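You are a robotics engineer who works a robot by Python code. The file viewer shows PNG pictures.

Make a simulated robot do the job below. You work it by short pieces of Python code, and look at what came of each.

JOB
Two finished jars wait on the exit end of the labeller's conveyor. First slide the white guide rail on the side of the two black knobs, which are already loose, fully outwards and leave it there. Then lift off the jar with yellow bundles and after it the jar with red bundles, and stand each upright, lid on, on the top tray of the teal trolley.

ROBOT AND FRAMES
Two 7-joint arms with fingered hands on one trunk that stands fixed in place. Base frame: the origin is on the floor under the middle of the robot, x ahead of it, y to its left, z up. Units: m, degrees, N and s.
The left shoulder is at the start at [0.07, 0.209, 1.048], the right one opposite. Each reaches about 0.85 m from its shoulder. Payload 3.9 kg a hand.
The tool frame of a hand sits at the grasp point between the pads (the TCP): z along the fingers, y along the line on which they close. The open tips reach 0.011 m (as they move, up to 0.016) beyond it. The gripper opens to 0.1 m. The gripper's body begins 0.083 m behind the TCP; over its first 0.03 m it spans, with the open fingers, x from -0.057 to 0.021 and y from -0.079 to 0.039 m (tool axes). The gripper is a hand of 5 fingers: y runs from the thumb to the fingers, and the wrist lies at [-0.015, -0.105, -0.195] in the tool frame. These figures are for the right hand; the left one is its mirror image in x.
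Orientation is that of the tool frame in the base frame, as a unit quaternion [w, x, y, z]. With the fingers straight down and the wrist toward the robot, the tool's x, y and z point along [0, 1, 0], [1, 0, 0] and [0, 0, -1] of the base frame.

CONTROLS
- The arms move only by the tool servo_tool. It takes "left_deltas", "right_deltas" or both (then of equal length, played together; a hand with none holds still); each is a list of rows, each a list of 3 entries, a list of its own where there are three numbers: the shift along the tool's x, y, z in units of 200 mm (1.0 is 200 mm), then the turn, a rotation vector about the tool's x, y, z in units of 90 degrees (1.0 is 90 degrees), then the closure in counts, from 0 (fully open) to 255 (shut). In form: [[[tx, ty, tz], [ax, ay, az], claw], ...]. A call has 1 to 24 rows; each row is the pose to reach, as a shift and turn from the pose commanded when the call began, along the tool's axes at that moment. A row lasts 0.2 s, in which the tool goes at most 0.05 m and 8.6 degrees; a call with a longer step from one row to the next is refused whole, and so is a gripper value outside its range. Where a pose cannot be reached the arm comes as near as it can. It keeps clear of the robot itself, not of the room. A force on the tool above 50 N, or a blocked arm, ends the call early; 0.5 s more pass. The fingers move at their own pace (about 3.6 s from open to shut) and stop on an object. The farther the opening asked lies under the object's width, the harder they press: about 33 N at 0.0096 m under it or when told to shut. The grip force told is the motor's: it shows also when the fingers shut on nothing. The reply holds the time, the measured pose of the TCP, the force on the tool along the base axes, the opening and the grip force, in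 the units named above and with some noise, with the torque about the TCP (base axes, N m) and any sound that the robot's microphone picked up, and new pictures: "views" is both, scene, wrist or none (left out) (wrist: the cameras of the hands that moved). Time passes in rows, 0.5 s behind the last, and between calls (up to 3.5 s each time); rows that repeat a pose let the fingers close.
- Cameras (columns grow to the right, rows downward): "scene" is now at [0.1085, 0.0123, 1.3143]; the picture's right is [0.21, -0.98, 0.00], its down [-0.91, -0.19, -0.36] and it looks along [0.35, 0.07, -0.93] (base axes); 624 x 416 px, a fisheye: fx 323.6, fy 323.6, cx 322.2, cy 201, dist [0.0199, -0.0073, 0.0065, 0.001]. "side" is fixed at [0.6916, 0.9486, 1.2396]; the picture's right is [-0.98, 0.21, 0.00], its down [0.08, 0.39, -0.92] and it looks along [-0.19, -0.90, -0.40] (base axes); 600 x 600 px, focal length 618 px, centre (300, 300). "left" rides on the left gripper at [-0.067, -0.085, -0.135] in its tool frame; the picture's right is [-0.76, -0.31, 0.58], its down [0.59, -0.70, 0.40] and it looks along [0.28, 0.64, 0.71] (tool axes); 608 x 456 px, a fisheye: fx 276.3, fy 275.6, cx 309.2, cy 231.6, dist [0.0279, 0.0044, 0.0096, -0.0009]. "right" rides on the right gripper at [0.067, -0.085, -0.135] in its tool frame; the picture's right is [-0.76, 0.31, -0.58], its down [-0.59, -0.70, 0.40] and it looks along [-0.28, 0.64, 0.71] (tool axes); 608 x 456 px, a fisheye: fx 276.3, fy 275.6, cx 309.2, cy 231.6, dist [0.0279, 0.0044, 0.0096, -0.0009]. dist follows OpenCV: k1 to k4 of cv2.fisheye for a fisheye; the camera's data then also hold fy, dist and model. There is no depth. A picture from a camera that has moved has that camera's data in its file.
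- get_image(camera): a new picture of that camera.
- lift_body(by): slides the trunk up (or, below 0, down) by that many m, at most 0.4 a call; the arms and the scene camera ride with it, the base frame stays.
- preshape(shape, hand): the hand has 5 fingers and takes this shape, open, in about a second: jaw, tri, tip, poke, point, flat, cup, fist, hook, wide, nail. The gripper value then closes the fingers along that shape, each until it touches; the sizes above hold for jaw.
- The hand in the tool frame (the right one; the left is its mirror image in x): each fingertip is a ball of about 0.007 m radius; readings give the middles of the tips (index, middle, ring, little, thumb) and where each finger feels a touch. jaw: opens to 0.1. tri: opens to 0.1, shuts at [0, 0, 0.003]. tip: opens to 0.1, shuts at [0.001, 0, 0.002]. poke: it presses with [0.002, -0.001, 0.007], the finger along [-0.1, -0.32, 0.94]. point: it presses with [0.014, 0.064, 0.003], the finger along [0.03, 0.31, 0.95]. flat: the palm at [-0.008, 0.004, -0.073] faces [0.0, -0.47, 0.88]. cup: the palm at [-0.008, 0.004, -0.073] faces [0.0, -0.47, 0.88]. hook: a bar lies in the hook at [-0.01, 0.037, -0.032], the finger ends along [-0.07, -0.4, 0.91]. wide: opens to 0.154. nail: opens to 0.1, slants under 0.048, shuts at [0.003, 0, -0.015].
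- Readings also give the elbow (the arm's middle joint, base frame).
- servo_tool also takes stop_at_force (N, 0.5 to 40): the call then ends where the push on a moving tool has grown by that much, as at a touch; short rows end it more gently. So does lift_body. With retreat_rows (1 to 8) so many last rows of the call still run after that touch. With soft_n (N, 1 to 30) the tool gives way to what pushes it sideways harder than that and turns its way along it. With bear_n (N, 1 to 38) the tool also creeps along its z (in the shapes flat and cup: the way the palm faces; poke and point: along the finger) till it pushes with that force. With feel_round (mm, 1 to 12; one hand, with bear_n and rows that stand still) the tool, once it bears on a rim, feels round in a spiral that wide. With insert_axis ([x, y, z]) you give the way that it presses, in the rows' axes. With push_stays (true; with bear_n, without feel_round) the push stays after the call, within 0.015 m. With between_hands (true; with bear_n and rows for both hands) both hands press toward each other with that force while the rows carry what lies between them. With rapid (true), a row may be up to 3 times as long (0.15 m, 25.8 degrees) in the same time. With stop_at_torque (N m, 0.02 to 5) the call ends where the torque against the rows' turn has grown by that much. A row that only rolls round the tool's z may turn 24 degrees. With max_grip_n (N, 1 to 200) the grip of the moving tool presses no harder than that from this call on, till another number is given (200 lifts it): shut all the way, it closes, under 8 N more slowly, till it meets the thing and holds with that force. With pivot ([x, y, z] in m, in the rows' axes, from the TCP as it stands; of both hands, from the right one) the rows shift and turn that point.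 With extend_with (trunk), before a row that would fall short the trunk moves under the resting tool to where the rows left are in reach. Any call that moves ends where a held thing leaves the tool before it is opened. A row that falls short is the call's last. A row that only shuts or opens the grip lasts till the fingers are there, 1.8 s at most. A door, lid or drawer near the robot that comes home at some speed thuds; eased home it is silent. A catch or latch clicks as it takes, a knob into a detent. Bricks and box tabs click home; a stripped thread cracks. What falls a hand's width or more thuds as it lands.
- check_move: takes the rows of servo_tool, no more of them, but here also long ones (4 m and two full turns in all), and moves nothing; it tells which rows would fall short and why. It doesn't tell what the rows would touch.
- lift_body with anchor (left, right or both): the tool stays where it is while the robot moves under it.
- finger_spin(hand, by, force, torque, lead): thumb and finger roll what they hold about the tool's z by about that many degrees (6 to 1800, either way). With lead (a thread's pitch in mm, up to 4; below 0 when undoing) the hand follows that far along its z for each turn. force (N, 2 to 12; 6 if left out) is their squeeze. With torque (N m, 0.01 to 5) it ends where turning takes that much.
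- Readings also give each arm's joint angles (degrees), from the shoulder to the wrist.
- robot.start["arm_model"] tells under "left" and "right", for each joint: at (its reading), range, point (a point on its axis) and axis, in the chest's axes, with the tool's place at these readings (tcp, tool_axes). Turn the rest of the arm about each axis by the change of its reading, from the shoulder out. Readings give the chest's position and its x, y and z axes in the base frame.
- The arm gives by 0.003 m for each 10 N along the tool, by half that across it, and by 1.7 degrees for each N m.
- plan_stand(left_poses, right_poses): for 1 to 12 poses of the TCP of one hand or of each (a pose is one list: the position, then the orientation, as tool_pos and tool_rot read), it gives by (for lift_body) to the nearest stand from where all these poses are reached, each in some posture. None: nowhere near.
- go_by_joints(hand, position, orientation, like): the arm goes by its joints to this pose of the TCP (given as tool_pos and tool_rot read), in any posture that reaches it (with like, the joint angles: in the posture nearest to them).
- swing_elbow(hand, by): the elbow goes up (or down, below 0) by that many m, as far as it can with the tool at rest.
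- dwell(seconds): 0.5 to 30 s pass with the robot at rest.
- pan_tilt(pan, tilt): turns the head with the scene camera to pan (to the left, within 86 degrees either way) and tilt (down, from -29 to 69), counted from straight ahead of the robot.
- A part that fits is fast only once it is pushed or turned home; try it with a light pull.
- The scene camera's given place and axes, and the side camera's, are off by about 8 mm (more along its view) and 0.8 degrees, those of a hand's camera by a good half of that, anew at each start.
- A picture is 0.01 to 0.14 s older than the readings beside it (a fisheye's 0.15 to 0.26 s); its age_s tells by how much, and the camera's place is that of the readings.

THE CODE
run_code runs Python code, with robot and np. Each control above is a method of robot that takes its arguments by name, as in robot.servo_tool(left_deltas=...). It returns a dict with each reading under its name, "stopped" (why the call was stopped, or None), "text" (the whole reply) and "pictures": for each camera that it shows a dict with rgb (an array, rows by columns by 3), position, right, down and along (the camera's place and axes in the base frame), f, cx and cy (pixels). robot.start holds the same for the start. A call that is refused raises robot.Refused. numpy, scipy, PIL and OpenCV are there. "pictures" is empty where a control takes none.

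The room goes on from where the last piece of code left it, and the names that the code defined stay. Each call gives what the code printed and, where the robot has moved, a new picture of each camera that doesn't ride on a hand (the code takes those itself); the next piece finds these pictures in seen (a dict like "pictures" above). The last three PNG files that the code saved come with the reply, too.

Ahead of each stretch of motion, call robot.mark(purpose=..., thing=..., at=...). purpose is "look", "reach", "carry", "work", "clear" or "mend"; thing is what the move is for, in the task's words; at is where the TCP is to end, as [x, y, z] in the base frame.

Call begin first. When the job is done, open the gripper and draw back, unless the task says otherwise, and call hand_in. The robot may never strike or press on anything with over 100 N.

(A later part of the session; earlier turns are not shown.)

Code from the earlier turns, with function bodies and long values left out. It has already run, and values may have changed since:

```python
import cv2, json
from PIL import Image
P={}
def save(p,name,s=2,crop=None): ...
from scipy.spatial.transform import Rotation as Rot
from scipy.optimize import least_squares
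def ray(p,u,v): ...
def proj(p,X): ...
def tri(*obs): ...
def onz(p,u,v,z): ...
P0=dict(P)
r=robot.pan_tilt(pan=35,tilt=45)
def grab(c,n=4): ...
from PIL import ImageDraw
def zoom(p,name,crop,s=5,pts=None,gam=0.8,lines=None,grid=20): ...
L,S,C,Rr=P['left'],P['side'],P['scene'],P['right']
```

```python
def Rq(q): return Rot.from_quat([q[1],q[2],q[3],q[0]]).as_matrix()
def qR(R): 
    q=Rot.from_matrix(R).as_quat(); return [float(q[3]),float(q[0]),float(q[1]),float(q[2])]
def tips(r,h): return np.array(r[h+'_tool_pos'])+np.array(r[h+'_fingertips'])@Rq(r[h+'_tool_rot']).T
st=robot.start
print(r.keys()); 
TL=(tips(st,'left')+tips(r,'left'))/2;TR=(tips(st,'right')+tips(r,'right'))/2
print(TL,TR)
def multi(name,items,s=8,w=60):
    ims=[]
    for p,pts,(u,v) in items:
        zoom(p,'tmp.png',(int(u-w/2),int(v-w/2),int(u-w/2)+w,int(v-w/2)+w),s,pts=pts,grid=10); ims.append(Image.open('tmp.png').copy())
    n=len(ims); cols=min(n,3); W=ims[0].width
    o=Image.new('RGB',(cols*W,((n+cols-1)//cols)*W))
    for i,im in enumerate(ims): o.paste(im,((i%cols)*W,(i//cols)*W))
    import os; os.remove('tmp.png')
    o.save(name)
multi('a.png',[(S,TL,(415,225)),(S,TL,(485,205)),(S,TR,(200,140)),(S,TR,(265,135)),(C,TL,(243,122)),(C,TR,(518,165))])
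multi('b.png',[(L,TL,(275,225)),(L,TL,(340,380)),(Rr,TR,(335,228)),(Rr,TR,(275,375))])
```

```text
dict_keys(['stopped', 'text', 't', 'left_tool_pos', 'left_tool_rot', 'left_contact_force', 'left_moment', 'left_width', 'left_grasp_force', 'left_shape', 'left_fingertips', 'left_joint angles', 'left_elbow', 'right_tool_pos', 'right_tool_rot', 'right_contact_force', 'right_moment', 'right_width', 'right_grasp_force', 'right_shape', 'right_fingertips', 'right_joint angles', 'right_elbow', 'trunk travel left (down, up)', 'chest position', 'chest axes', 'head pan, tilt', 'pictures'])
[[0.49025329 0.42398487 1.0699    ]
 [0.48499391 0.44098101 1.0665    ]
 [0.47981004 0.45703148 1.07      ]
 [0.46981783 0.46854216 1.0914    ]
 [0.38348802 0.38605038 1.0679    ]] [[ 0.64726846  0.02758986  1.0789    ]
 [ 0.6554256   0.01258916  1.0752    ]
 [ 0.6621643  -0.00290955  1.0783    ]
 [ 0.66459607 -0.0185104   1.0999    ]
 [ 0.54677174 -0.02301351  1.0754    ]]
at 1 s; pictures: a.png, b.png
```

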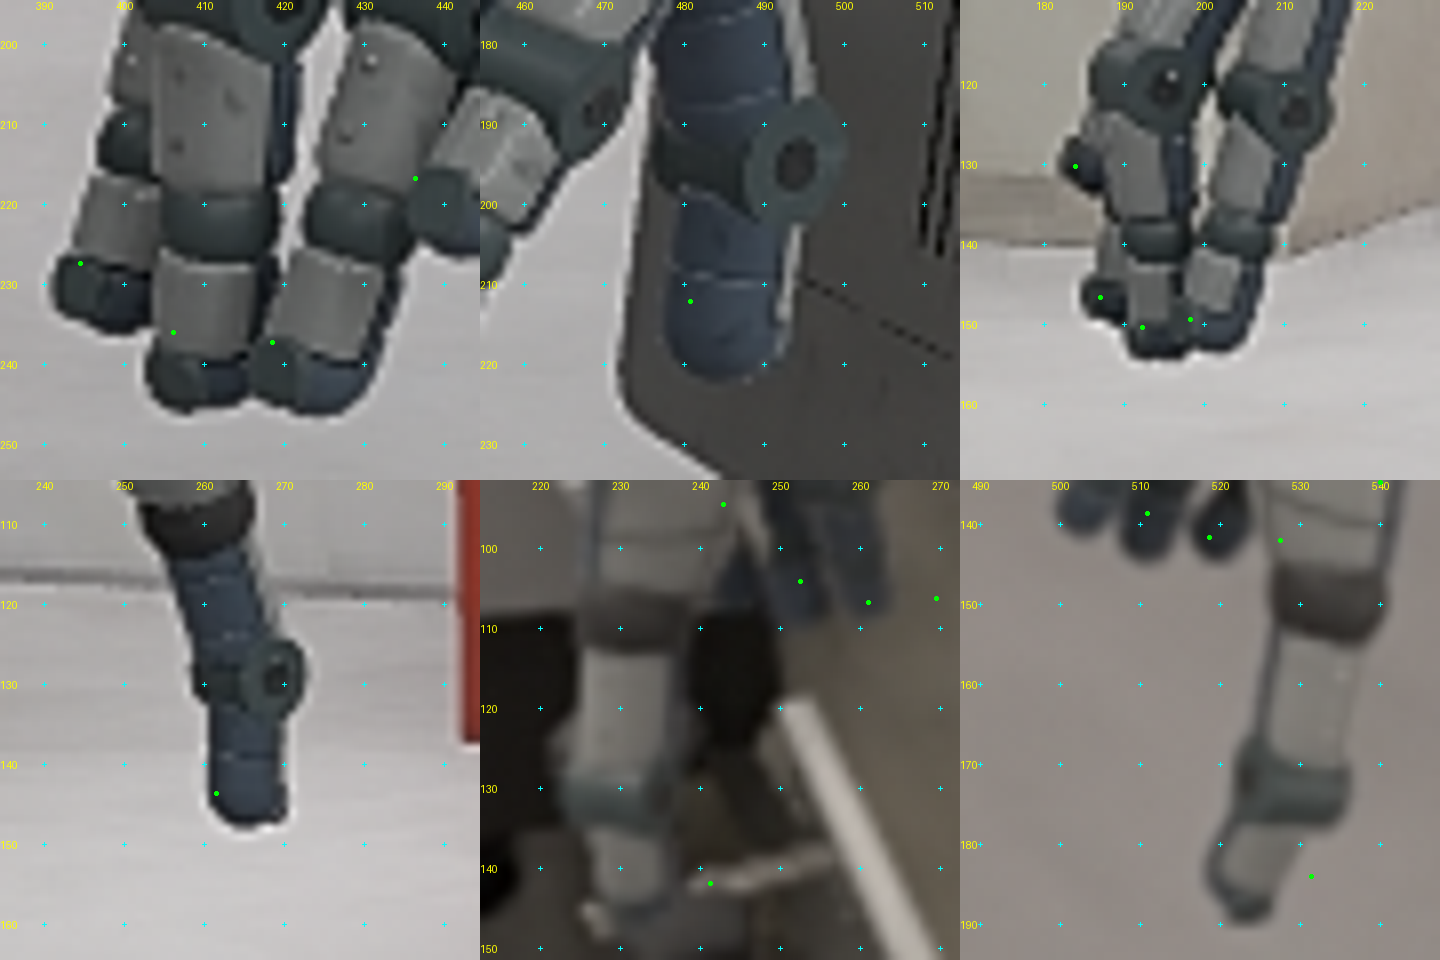

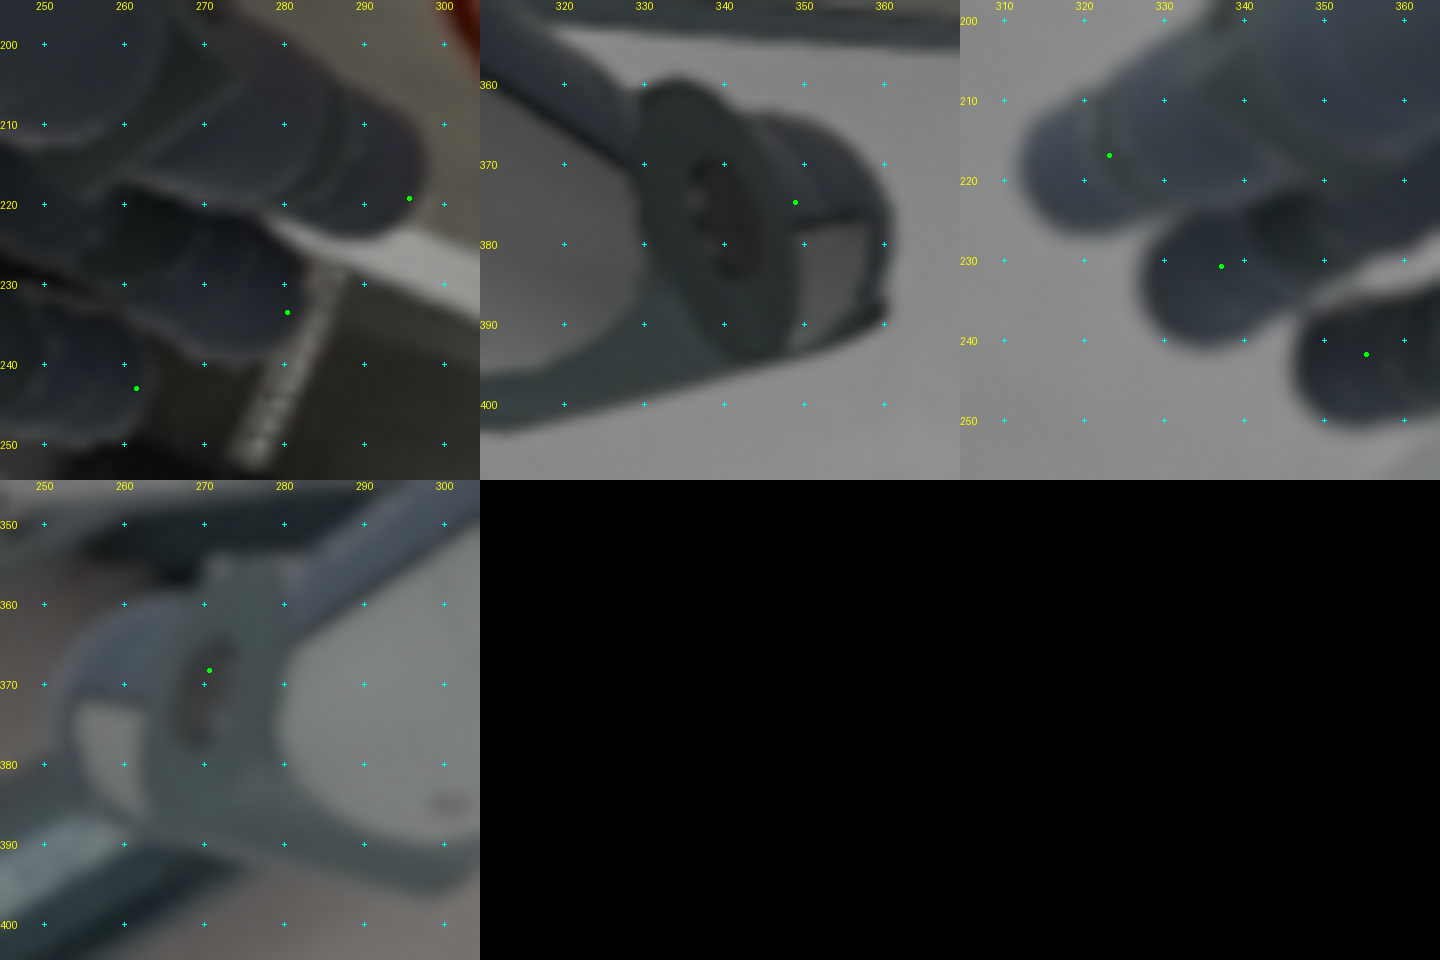

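```python
zoom(S,'a.png',(55,165,375,355),4.5)
zoom(P0['scene'],'b.png',(340,10,624,340),4)
zoom(P0['scene'],'c.png',(90,0,330,225),5)
```

```text
at 1 s; pictures: a.png, b.png, c.png
```

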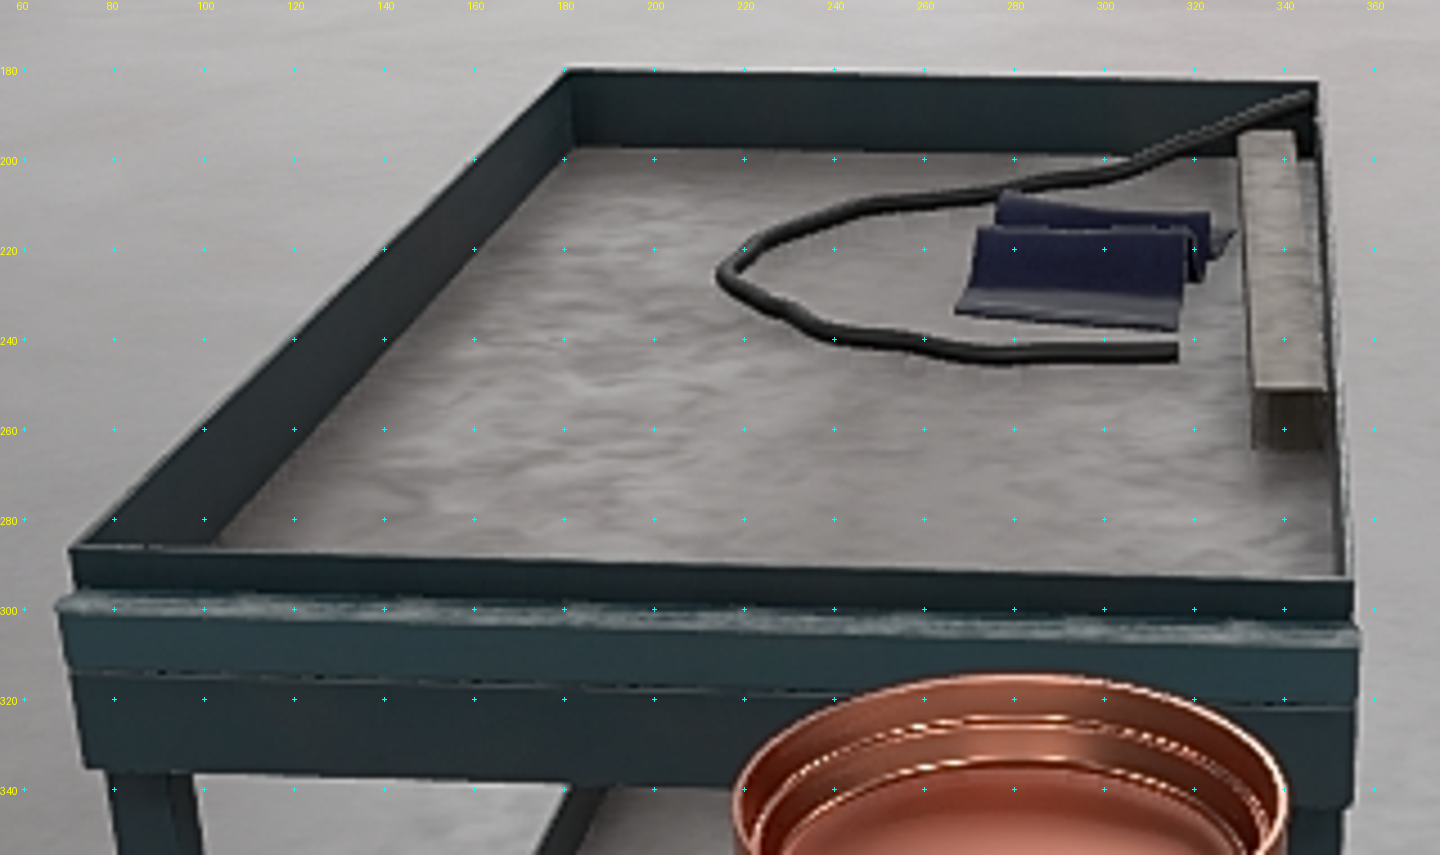

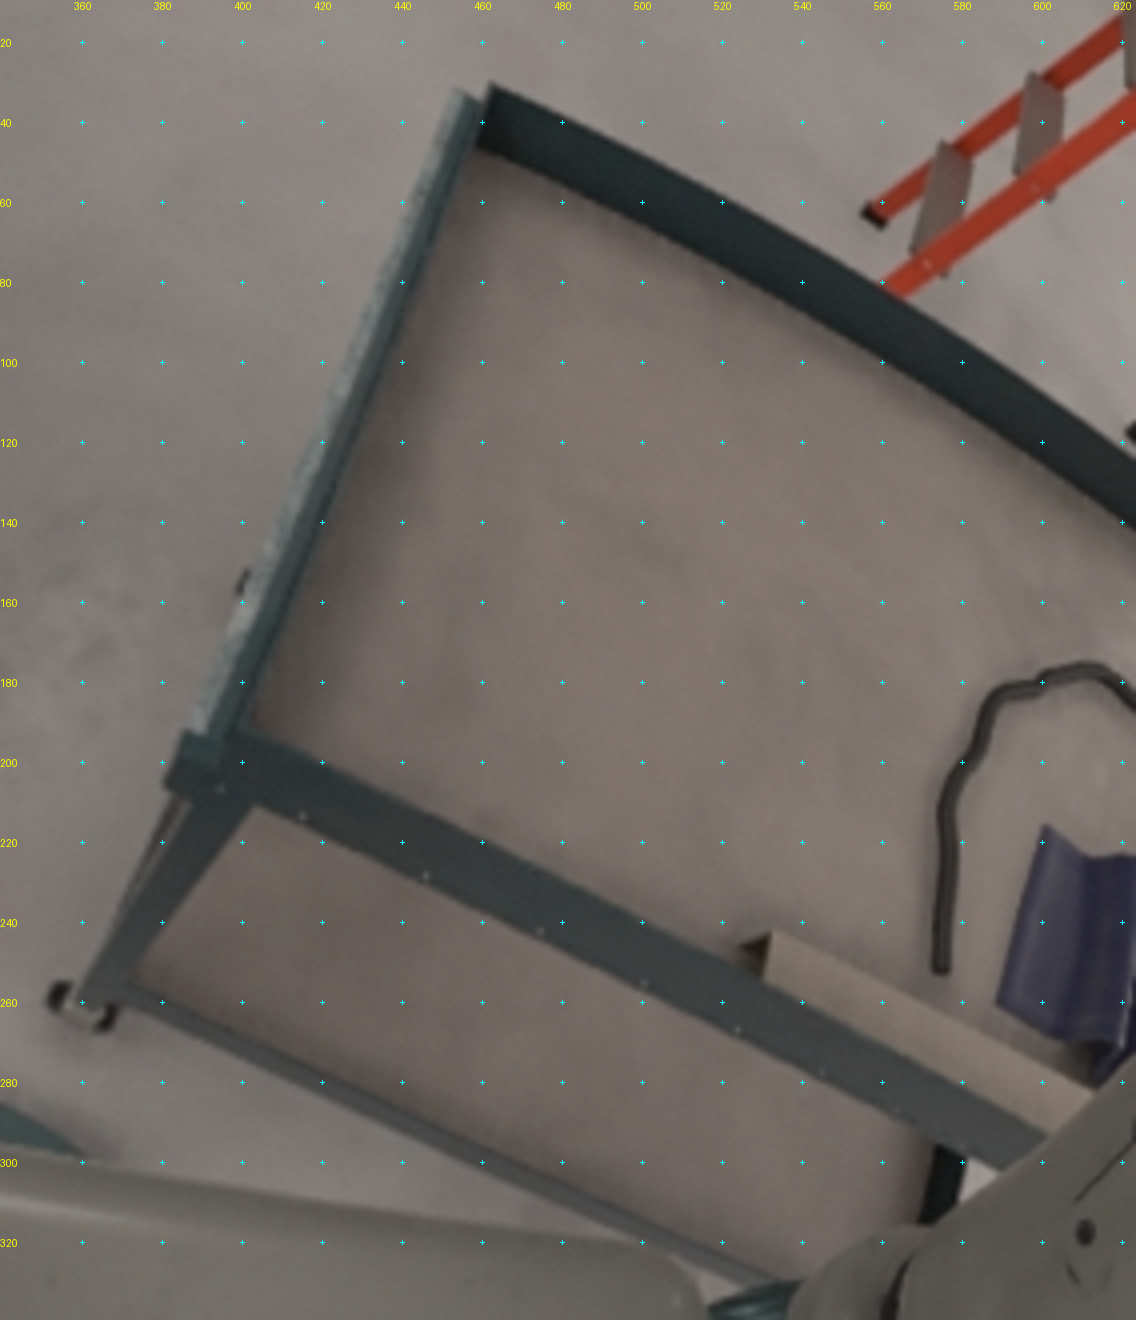

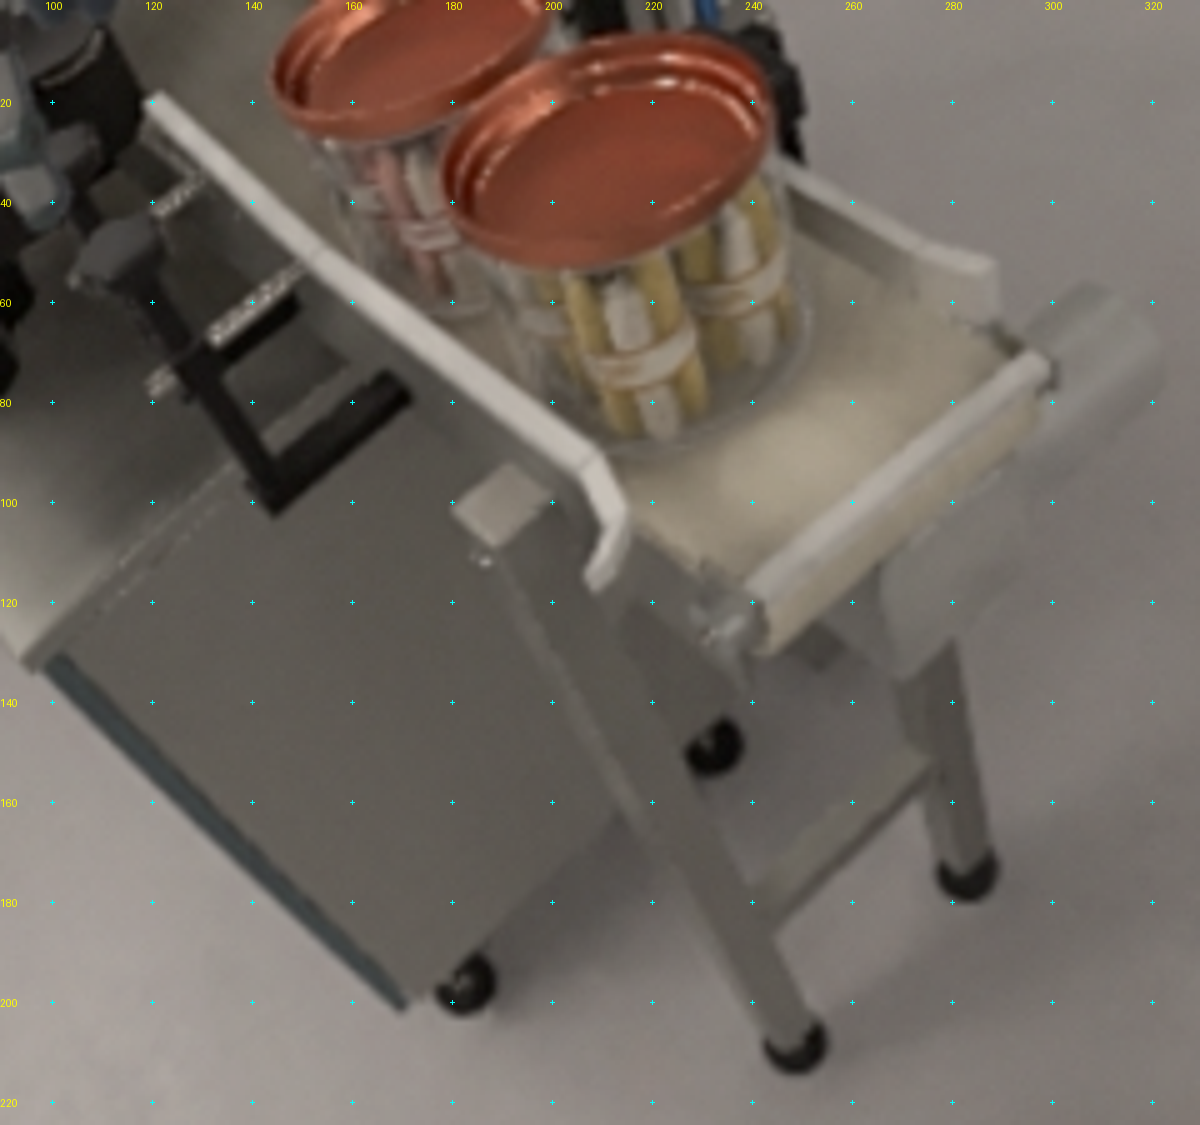

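```python
C0=P0['scene']
for p,n in [(L,'left'),(S,'side'),(C,'scene'),(Rr,'right'),(C0,'scene')]: p['name']=n
CAL={n:np.zeros(6) for n in ['left','side','scene','right']}
def cal(p,x=None):
    if x is None: x=CAL[p['name']]
    A=np.stack([p['right'],p['down'],p['along']],1)
    U,_,Vt=np.linalg.svd(A);A=U@Vt
    B=A@Rot.from_rotvec(x[3:]).as_matrix()
    q=dict(p);q['position']=np.array(p['position'])+A@x[:3];q['right'],q['down'],q['along']=B.T
    return q
known=[(S,TL[0],398.5,229,1.5),(S,TL[1],410,238,1.5),(S,TL[2],423,239,1.5),(S,TL[4],484.5,215,1.5),(S,TR[0],202,149.5,1.2),(S,TR[1],195,150.5,1.2),(S,TR[4],265,143.5,1.2),
(C,TL[0],260.5,105,1),(C,TL[1],252,106,1),(C,TL[4],231.5,142,1.3),(C,TR[0],503,137.5,1),(C,TR[1],510.8,141,1),(C,TR[2],519.8,141,1),(C,TR[4],523,184,1.3),
(L,TL[0],289.5,216,1.3),(L,TL[1],274,230.5,1.3),(L,TL[2],255,241,1.5),(L,TL[4],346,376,4),
(Rr,TR[0],320.5,218.3,1.3),(Rr,TR[1],335,232.5,1.3),(Rr,TR[2],354.5,242.5,1.5),(Rr,TR[4],267,371.5,4)]
pts={'seam1':[(L,345.5,245.5),(S,328.5,470),(C,274,165),(C0,152.5,50.5)],
'bend1':[(L,494.5,289),(S,373.5,360),(C,310.7,226),(C0,207,92),(Rr,13,183)],
'bend2':[(L,520.3,307.5),(S,387.5,346.5),(C,312.5,240)],
'tip':[(L,530,329.5),(S,407.5,338.5),(C,304.5,249.5),(C0,207.7,115)],
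'knob':[(L,291,271),(S,401,461)],
'rodend':[(L,312.5,297),(S,423,537),(C,234.5,174),(C0,119.5,77.5)],
'railfar':[(C,252,119),(C0,120,19),(Rr,96,16)],
'post1':[(L,411.5,293),(S,366,500),(C,280,220.5),(C0,180,101)],
'post2':[(L,431.5,299.5),(S,373,478.5),(C,286,230.5),(C0,188.5,109),(Rr,30,169)],
'postbolt':[(L,423,301.5),(S,373,506),(C,282.5,232),(C0,186,111)],
'fseam':[(L,522,171),(Rr,132.5,197.7),(C,383.5,206),(C0,273.5,48.5)],
'ftip':[(L,559.3,171.5),(Rr,125.5,223.5),(C,395.5,214.5),(C0,287.5,53)],
'foot1':[(L,462.5,327),(Rr,84,273.5),(C0,248.7,208),(C,302.3,335)],
'foot2':[(Rr,135,273.5),(C0,283,174),(C,347.5,315.5)],
'trA':[(S,70,286.3),(C0,462,30),(C,560,226)],
'trB':[(S,355,293.3),(C0,396,191.5)],
'bar':[(S,333,251),(C0,532.5,242)],
'cord':[(S,316.3,242.7),(C0,574.7,252.5)],
'rag1':[(S,267,234),(C0,600.7,215.5)],
'rag2':[(S,316,237.5),(C0,588.5,260)],
}
names=list(CAL)
def BA():
    ks=list(pts); X0=np.array([tri(*[(cal(p),u,v) for p,u,v in pts[k]])[0] for k in ks])
    def res(x):
        cs={n:x[6*i:6*i+6] for i,n in enumerate(names)}; X=x[24:].reshape(-1,3); o=[]; cache={}
        def cc(p):
            if id(p) not in cache: cache[id(p)]=cal(p,cs[p['name']])
            return cache[id(p)]
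        for n in names:
            f=0.6 if n in('left','right') else 1
            o+=list(cs[n][:3]/(f*np.array([.005,.005,.008])))+list(cs[n][3:]/(f*np.radians(.6)))
        for p,Y,u,v,s in known: o+=list((proj(cc(p),Y)[0]-[u,v])/s)
        for k,Y in zip(ks,X):
            for p,u,v in pts[k]: o+=list((proj(cc(p),Y)[0]-[u,v])/0.8)
        return np.array(o)
    s=least_squares(res,np.r_[np.concatenate([CAL[n] for n in names]),X0.ravel()],loss='soft_l1',x_scale=0.01)
    for i,n in enumerate(names): CAL[n]=s.x[6*i:6*i+6]; print(n,(CAL[n][:3]*1000).round(1),np.degrees(CAL[n][3:]).round(2))
    X={}
    for k,Y in zip(ks,s.x[24:].reshape(-1,3)):
        X[k]=Y;print(k,Y.round(4),[round(float(np.linalg.norm(proj(cal(p),Y)[0]-[u,v])),1) for p,u,v in pts[k]])
    print([round(float(np.linalg.norm(proj(cal(p),Y)[0]-[u,v])),1) for p,Y,u,v,_ in known])
    return X
X=BA()
```

```text
left [3.4 1.1 4.9] [-0.34  0.17  0.04]
side [-7.5 -1.3 -3.9] [-0.09  0.32 -0.36]
scene [12.5  0.7 -1.2] [ 0.01  0.33 -0.03]
right [ 2.1 -0.4  2. ] [ 0.1  -0.09 -0.01]
seam1 [0.5697 0.4906 0.8543] [0.3, 0.1, 1.2, 0.7]
bend1 [0.4601 0.2961 0.8556] [0.5, 0.1, 0.5, 0.2, 0.4]
bend2 [0.4319 0.271  0.8589] [0.8, 0.7, 0.3]
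tip [0.4034 0.2665 0.8652] [1.0, 0.3, 0.9, 1.3]
knob [0.5244 0.5539 0.9071] [0.2, 0.1]
rodend [0.5033 0.5678 0.8316] [0.8, 0.3, 0.3, 0.5]
railfar [0.6912 0.6823 0.86  ] [0.4, 0.2, 0.2]
post1 [0.5053 0.4246 0.7485] [0.3, 0.2, 0.6, 0.4]
post2 [0.4866 0.3918 0.7492] [0.4, 0.2, 0.4, 0.4, 0.3]
postbolt [0.492  0.4113 0.7257] [0.1, 0.5, 0.4, 1.1]
fseam [0.6109 0.2084 0.8407] [0.1, 0.8, 0.6, 0.4]
ftip [0.5788 0.1675 0.8637] [0.1, 0.4, 0.4, 1.1]
foot1 [ 0.5137  0.4051 -0.0009] [0.1, 0.4, 0.3, 0.2]
foot2 [ 0.7071  0.2978 -0.0049] [0.1, 0.3, 0.2]
trA [ 0.9013 -0.2374  0.7742] [0.4, 0.5, 0.8]
trB [ 0.3632 -0.09    0.777 ] [0.9, 0.8]
bar [ 0.3248 -0.4007  0.7541] [0.0, 0.0]
cord [ 0.3299 -0.5495  0.7265] [0.1, 0.1]
rag1 [ 0.4431 -0.6596  0.723 ] [0.3, 0.3]
rag2 [ 0.3187 -0.5993  0.7242] [0.1, 0.1]
[0.3, 0.6, 0.1, 1.0, 0.7, 0.4, 1.0, 1.5, 1.1, 0.6, 0.6, 0.2, 0.5, 0.6, 0.2, 0.4, 0.7, 3.1, 0.7, 0.7, 1.0, 0.6]
at 1 s; pictures: none, as the robot has not moved
```

```python
Lc,Sc,Cc,Rc,C0c=[cal(p) for p in (L,S,C,Rr,C0)]
def circ(c,r,z,n=120):
    a=np.linspace(0,2*np.pi,n);return np.stack([c[0]+r*np.cos(a),c[1]+r*np.sin(a),np.full(n,z)],1)
def zp(crop,s,l): return [(crop[0]+x/s-.5,crop[1]+y/s-.5) for x,y in l]
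Ysil=[(Lc,zp((240,110),4,[(835,103),(1027,280),(582,325),(780,515),(950,145),(660,185),(960,438),(640,460),(1010,370),(740,128)])),
(Sc,zp((120,300),4,[(640,57),(390,180),(887,178),(660,343),(480,88),(800,88),(800,311),(430,290)])),
(Rc,zp((0,0),4.5,[(410,337),(173,510),(624,485),(380,688),(250,382),(570,385),(540,632),(240,632)])),
(Cc,zp((210,90),6,[(745,329),(547,460),(938,455),(735,604),(620,565),(870,565)]))]
Rsil=[(Lc,zp((240,110),4,[(445,99),(563,215),(235,305),(350,419),(310,165),(480,378),(535,135),(270,388)])),
(Sc,zp((120,300),4,[(430,314),(92,520),(714,480),(390,733),(200,372),(620,358),(600,684),(180,682)])),
(Rc,zp((0,0),4.5,[(495,111),(323,215),(688,225),(520,343),(390,137),(620,143)])),
(Cc,zp((210,90),6,[(565,140),(394,245),(729,235),(540,351),(460,168),(670,168)]))]
def fitlid(sil,x0):
    def res(x):
        o=[]
        for p,uv in sil:
            Q=proj(p,np.r_[circ(x[:2],x[2],x[3]),circ(x[:2],x[2],x[3]-x[4])])
            from scipy.spatial import ConvexHull
            E=ConvexHull(Q).equations
            for u in uv:o.append((E[:,:2]@u+E[:,2]).max())
        return o
    s=least_squares(res,x0,x_scale=.01,diff_step=1e-4);print(s.x.round(4),np.round(s.fun,1));return s.x
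JY=fitlid(Ysil,[.57,.33,.07,.95,.015]);JR=fitlid(Rsil,[.66,.48,.07,.95,.015])
def fitbot(sil,J):
    def res(x):
        o=[]
        for p,uv in sil:
            from scipy.spatial import ConvexHull
            E=ConvexHull(proj(p,circ(J[:2],x[0],x[1]))).equations
            for u in uv:o.append((E[:,:2]@u+E[:,2]).max())
        return o
    s=least_squares(res,[.065,.8],x_scale=.01,diff_step=1e-4);print(s.x.round(4),np.round(s.fun,1));return s.x
BY=fitbot([(Lc,zp((240,110),4,[(850,632),(740,598),(960,592),(1020,500)])),(Rc,zp((0,0),4.5,[(390,893),(260,830),(540,820)])),(Sc,zp((120,300),4,[(720,686),(810,648)])),(Cc,zp((210,90),6,[(730,827)]))],JY)
BR=fitbot([(Lc,zp((240,110),4,[(500,537),(600,500),(420,512)])),(Sc,zp((120,300),4,[(420,1141),(250,1100),(175,1040),(560,1115)]))],JR)
lines=[circ(J[:2],J[2],J[3]) for J in(JY,JR)]+[circ(J[:2],J[2],J[3]-J[4]) for J in(JY,JR)]+[circ(JY[:2],*BY),circ(JR[:2],*BR)]
zoom(Sc,'a.png',(0,300,450,600),3,lines=lines,grid=0)
print('far rail end',tri((Sc,77,553),(Rc,156,52)))
d=X['seam1']-X['bend1'];print(np.degrees(np.arctan2(d[1],d[0])))
d=X['railfar']-X['seam1'];print(np.degrees(np.arctan2(d[1],d[0])))
rs=tri((Lc,335,247),(Sc,320,514),(Cc,268,164));print(rs)
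d=X['rodend']-rs[0];print(np.degrees(np.arctan2(d[1],d[0])))
d=X['foot1']-X['foot2'];print(np.degrees(np.arctan2(d[1],d[0])))
```

```text
[0.589  0.3314 0.0698 0.9147 0.0144] [ 1.3  2.6 -1.8 -0.6  0.8 -3.8 -0.8 -0.7  0.9 -1.5  0.8  0.3  1.5  1.9
 -0.1  0.1  1.6  1.5  0.7  1.2 -0.1 -0.5  1.1  0.9 -2.6 -2.4  0.6 -0.8
  0.9 -0.6 -2.3 -1.6]
[0.6679 0.4715 0.0704 0.9143 0.0144] [ 0.8 -0.2 -0.6 -1.6 -0.6  0.5  1.6 -0.6  0.2 -0.1 -0.1  0.4 -0.1 -1.1
  1.4 -0.9  1.3  1.7 -0.6 -0.7 -0.1  0.5  1.1 -0.4 -0.2 -0.8 -0.1 -0.5]
[0.0686 0.7819] [ 0.3  1.3  0.1  0.2 -0.5 -0.  -2.5  0.4  0.8 -1. ]
[0.0694 0.783 ] [ 0.   0.4  1.2 -0.2 -1.8 -0.6  1.9]
far rail end (array([0.7952, 0.5384, 0.8438]), [0.0009, 0.0009])
60.599902813894595
57.64709311815454
(array([0.5843, 0.5228, 0.8312]), [0.0002, 0.0014, 0.0016])
150.9605941575264
150.9706745798051
at 1 s; pictures: a.png
```

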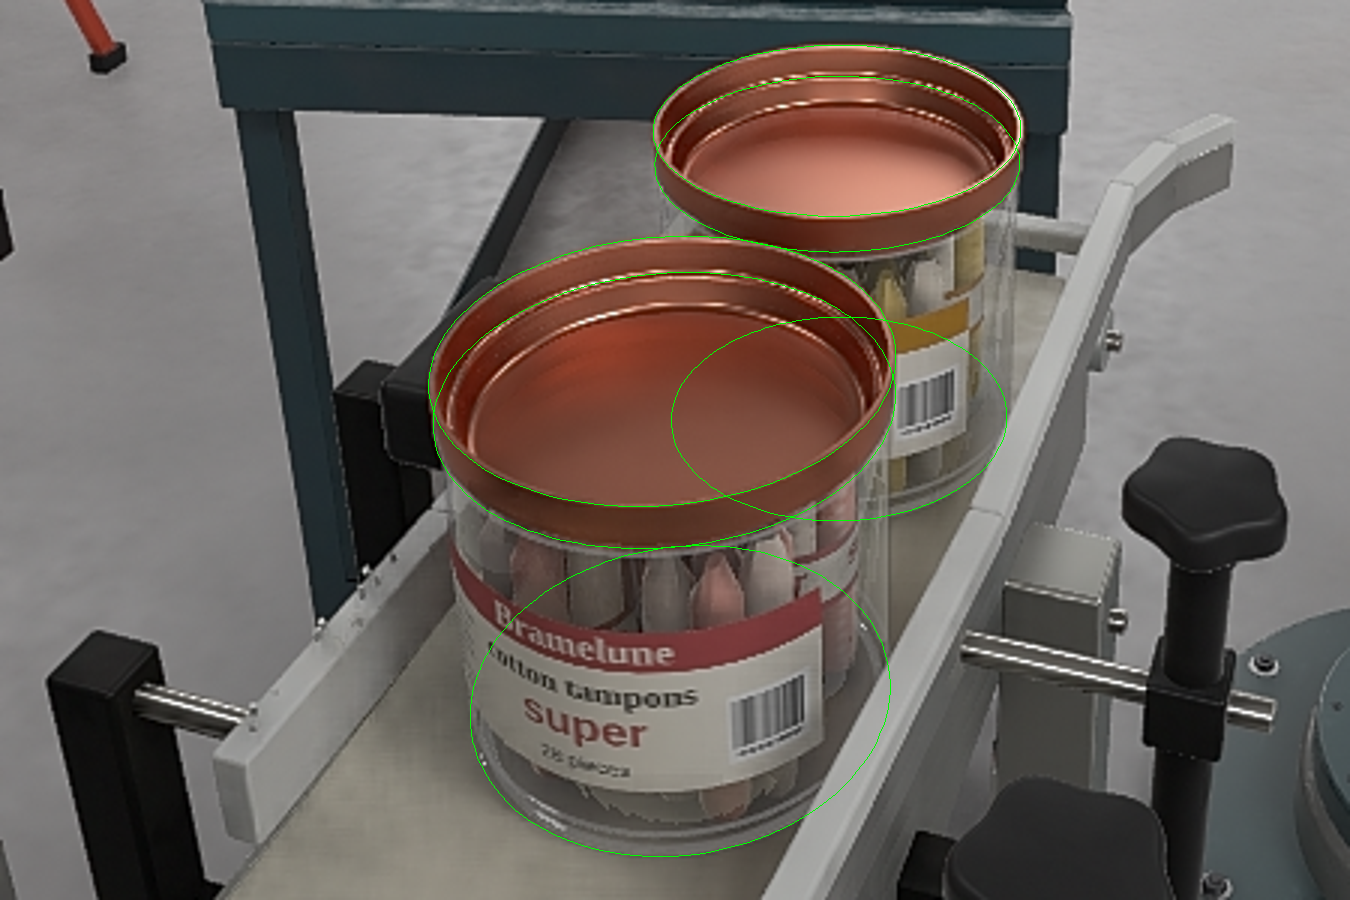

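```python
robot.mark(purpose='reach',thing='jar with yellow bundles',at=[0.589,0.331,0.88])
Sj=Sc; rj=r
r=robot.preshape(shape='wide',hand='right');print(r['text'])
def G(c,n=3):
    p=grab(c,n);p['name']=c;return cal(p)
def plane(p,o,ax,ay,xr,yr,name=None,s=4000,gam=.7,step=.02):
    xs=np.arange(xr[0],xr[1],1/s);ys=np.arange(yr[0],yr[1],1/s)
    XX,YY=np.meshgrid(xs,ys);W=np.array(o)+XX.reshape(-1,1)*ax+YY.reshape(-1,1)*ay
    uv=proj(p,W).astype(np.float32).reshape(len(ys),len(xs),2)
    a=(255*(np.asarray(p['rgb'],float)/255)**gam).clip(0,255).astype(np.uint8)
    im=Image.fromarray(cv2.remap(a,uv[...,0],uv[...,1],cv2.INTER_CUBIC));d=ImageDraw.Draw(im)
    for x in np.arange(np.ceil(xr[0]/step)*step,xr[1],step):
        X_=(x-xr[0])*s;d.text((X_-8,0),'%d'%round(x*1000),fill=(255,255,0))
        for y in np.arange(np.ceil(yr[0]/step)*step,yr[1],step):
            Y_=(y-yr[0])*s;d.line([X_-3,Y_,X_+3,Y_],fill=(0,255,255));d.line([X_,Y_-3,X_,Y_+3],fill=(0,255,255))
            d.text((0,Y_-5),'%d'%round(y*1000),fill=(255,255,0))
    if name: im.save(name)
    return im
def hcat(ims,name):
    o=Image.new('RGB',(sum(i.width for i in ims),max(i.height for i in ims)));x=0
    for i in ims:o.paste(i,(x,0));x+=i.width
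    o.save(name)
S1=G('side');R1=G('right');C1=G('scene')
R_=Rq(r['right_tool_rot']);o=np.array(r['right_tool_pos'])+R_[:,0]*.004
hcat([plane(p,o,R_[:,1],R_[:,2],(-.12,.11),(-.15,.03),s=3500) for p in (Sj,S1)],'a.png')
zoom(R1,'b.png',(150,100,608,456),2.5,pts=tips(r,'right'),grid=0)
zoom(C1,'c.png',(470,60,600,220),6,pts=tips(r,'right'))
```

```text
t: 2.2
left_tool_pos: [0.4371, 0.4087, 1.0705]
left_tool_rot: [0.0, 0.552, 0.834, 0.0]
left_contact_force: [-0.6, -0.4, 0.5]
left_moment: [0.04, 0.0, 0.04]
left_width: 0.0999
left_grasp_force: 0.0
left_shape: jaw
left_fingertips: [[-0.0067, 0.0549, 0.0006], [0.011, 0.0567, 0.004], [0.0278, 0.0582, 0.0005], [0.0423, 0.0535, -0.0209], [0.0001, -0.0582, 0.0026]]
left_joint angles: [144.0, 91.1, 75.6, 116.0, -57.1, -124.6, 85.7]
left_elbow: [0.0928, 0.4968, 1.0599]
right_tool_pos: [0.5991, 0.0003, 1.079]
right_tool_rot: [0.0, 0.551, 0.835, 0.0]
right_contact_force: [0.4, -0.2, -0.1]
right_moment: [-0.01, 0.04, -0.01]
right_width: 0.1521
right_grasp_force: 0.1
right_shape: wide
right_fingertips: [[0.0062, 0.0814, -0.018], [-0.0115, 0.0828, -0.0153], [-0.0283, 0.0838, -0.0191], [-0.0467, 0.0734, -0.0402], [-0.0006, -0.0843, -0.0117]]
right_joint angles: [157.6, 1.1, 26.8, 80.4, -1.0, -50.1, 18.3]
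right_elbow: [0.205, -0.2, 1.3061]
trunk travel left (down, up): [-0.689, 0.151]
chest position: [0.0008, 0.0002, 1.0477]
chest axes: [[1.0, 0.0, 0.0], [0.0, 1.0, 0.0], [0.0, 0.0, 1.0]]
head pan, tilt: [35.1, 45.0]
at 2 s; pictures: scene, side, a.png, b.png, c.png
```

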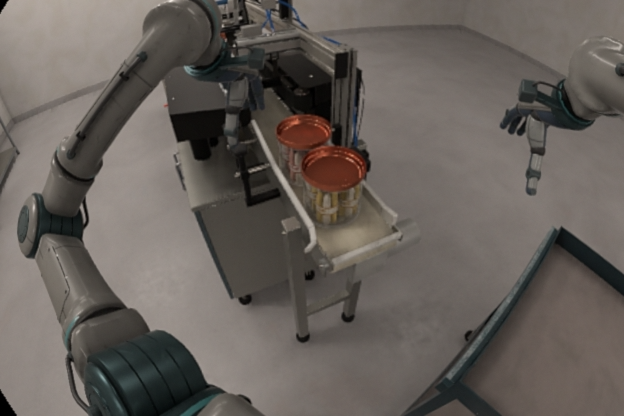

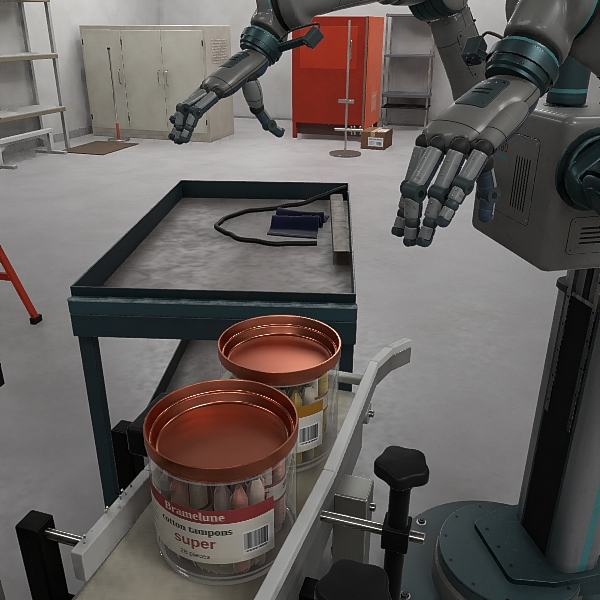

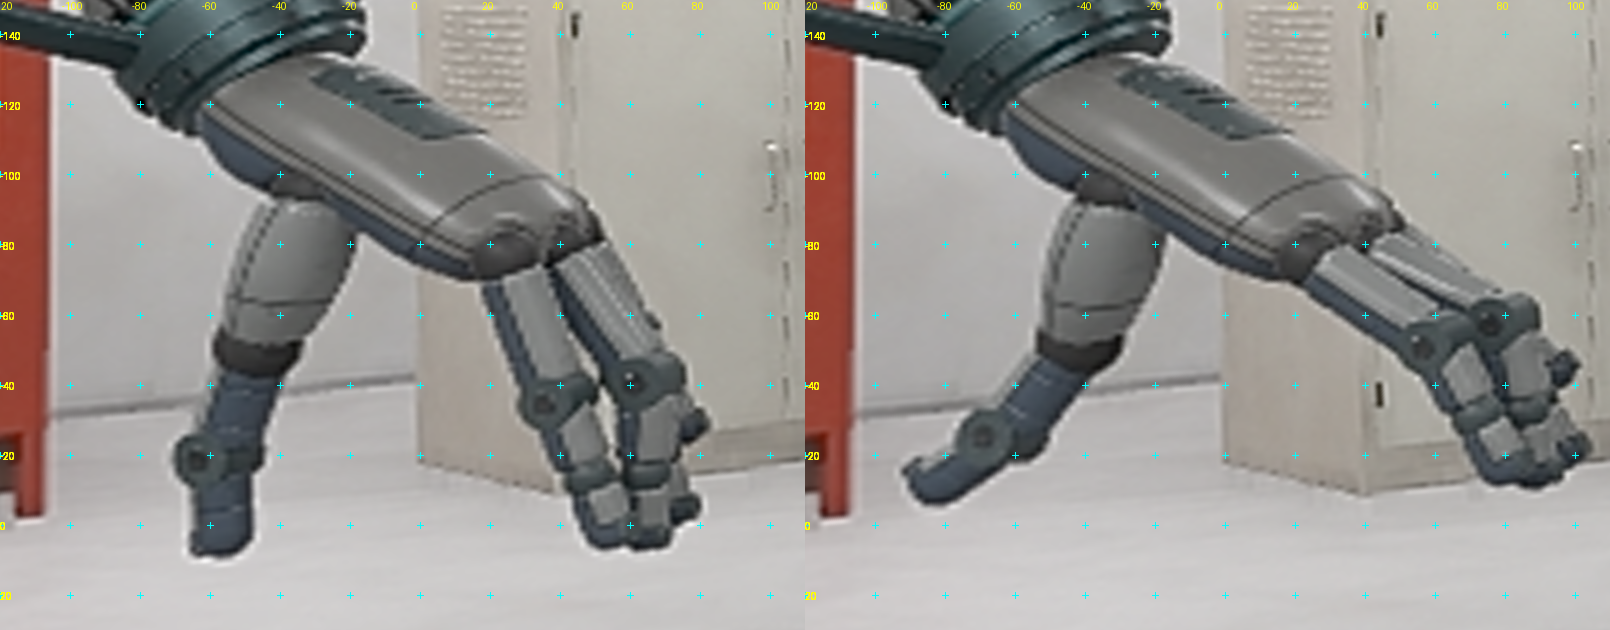

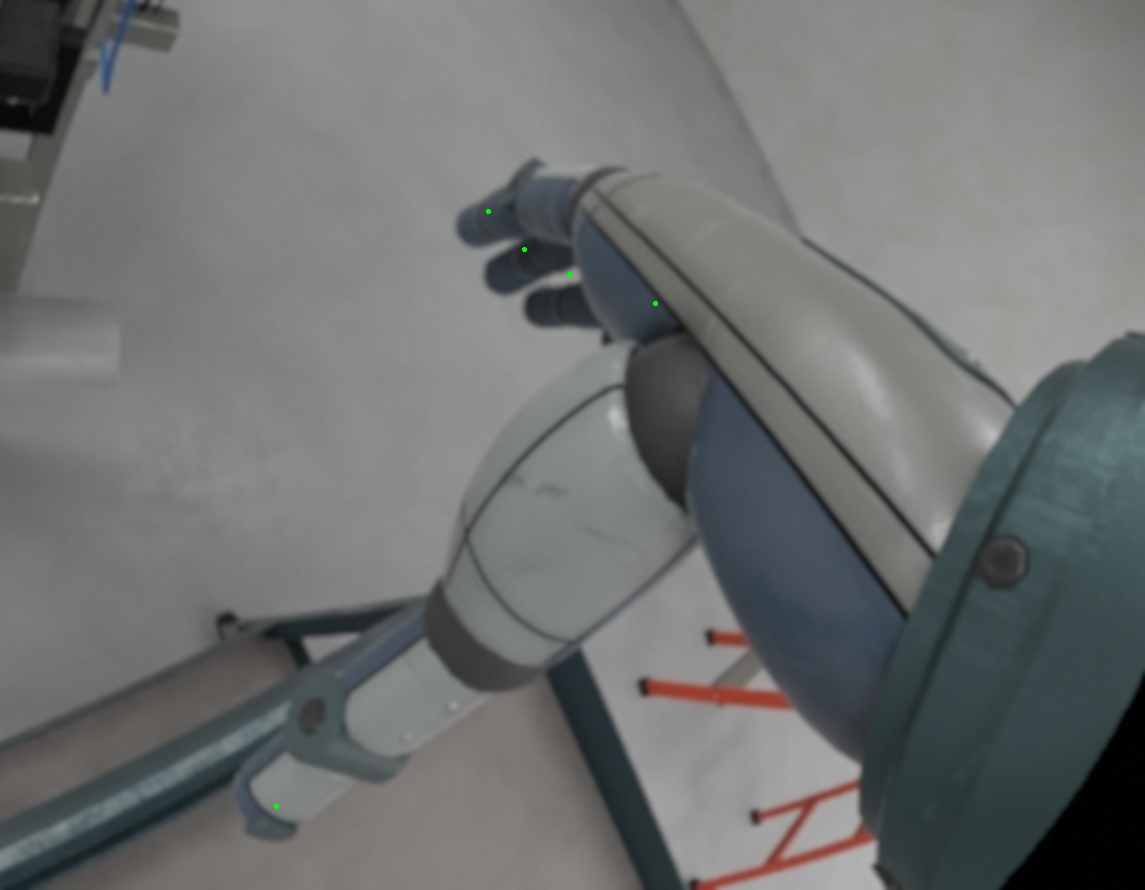

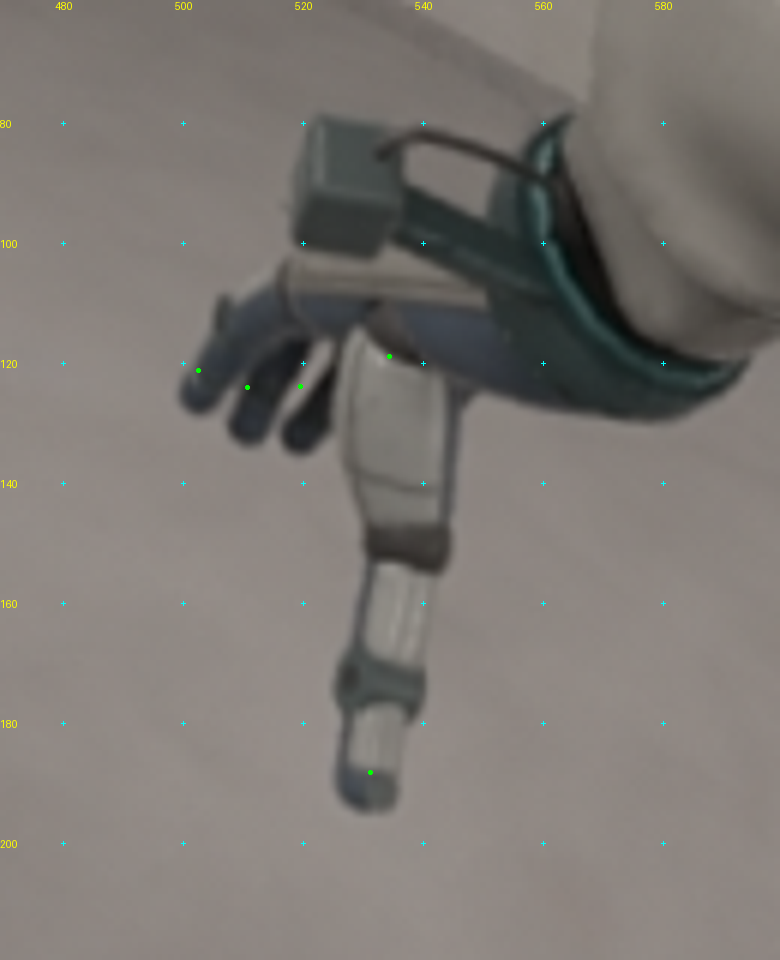

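```python
th=np.radians(60.9);U=np.array([np.cos(th),np.sin(th),0]);N=np.array([-np.sin(th),np.cos(th),0]);Z=np.array([0,0,1.]);O=np.array([JY[0],JY[1],0])
def cf(p): p=np.array(p)-O;return np.array([p@U,p@N,p[...,2]]).T.round(4)
def wf(u,n,z): return O+u*U+n*N+z*Z
for k in X: print(k,cf(X[k]))
print('JR',cf([*JR[:2],0]))
zoom(Lc,'a.png',(120,20,460,200),4,gam=.6)
zoom(Cc,'b.png',(150,0,400,200),5.5,gam=.6)
zoom(Sc,'c.png',(0,380,220,600),5,gam=.55)
```

```text
seam1 [0.1297 0.0942 0.8543]
bend1 [-0.0935  0.0954  0.8556]
bend2 [-0.1292  0.1079  0.8589]
tip [-0.147   0.1305  0.8652]
knob [0.163  0.1647 0.9071]
rodend [0.1648 0.1898 0.8316]
railfar [0.3563 0.0814 0.86  ]
post1 [0.0407 0.1184 0.7485]
post2 [0.0029 0.1188 0.7492]
postbolt [0.0226 0.1235 0.7257]
fseam [-0.0969 -0.079   0.8407]
ftip [-0.1482 -0.0709  0.8637]
foot1 [ 0.0278  0.1016 -0.0009]
foot2 [ 0.0281 -0.1196 -0.0049]
trA [-0.3451 -0.5496  0.7742]
trB [-0.478  -0.0077  0.777 ]
bar [-0.7682 -0.1253  0.7541]
cord [-0.8957 -0.202   0.7265]
rag1 [-0.937  -0.3545  0.723 ]
rag2 [-0.9446 -0.2165  0.7242]
JR [ 0.1608 -0.0008  0.    ]
at 2 s; pictures: a.png, b.png, c.png
```

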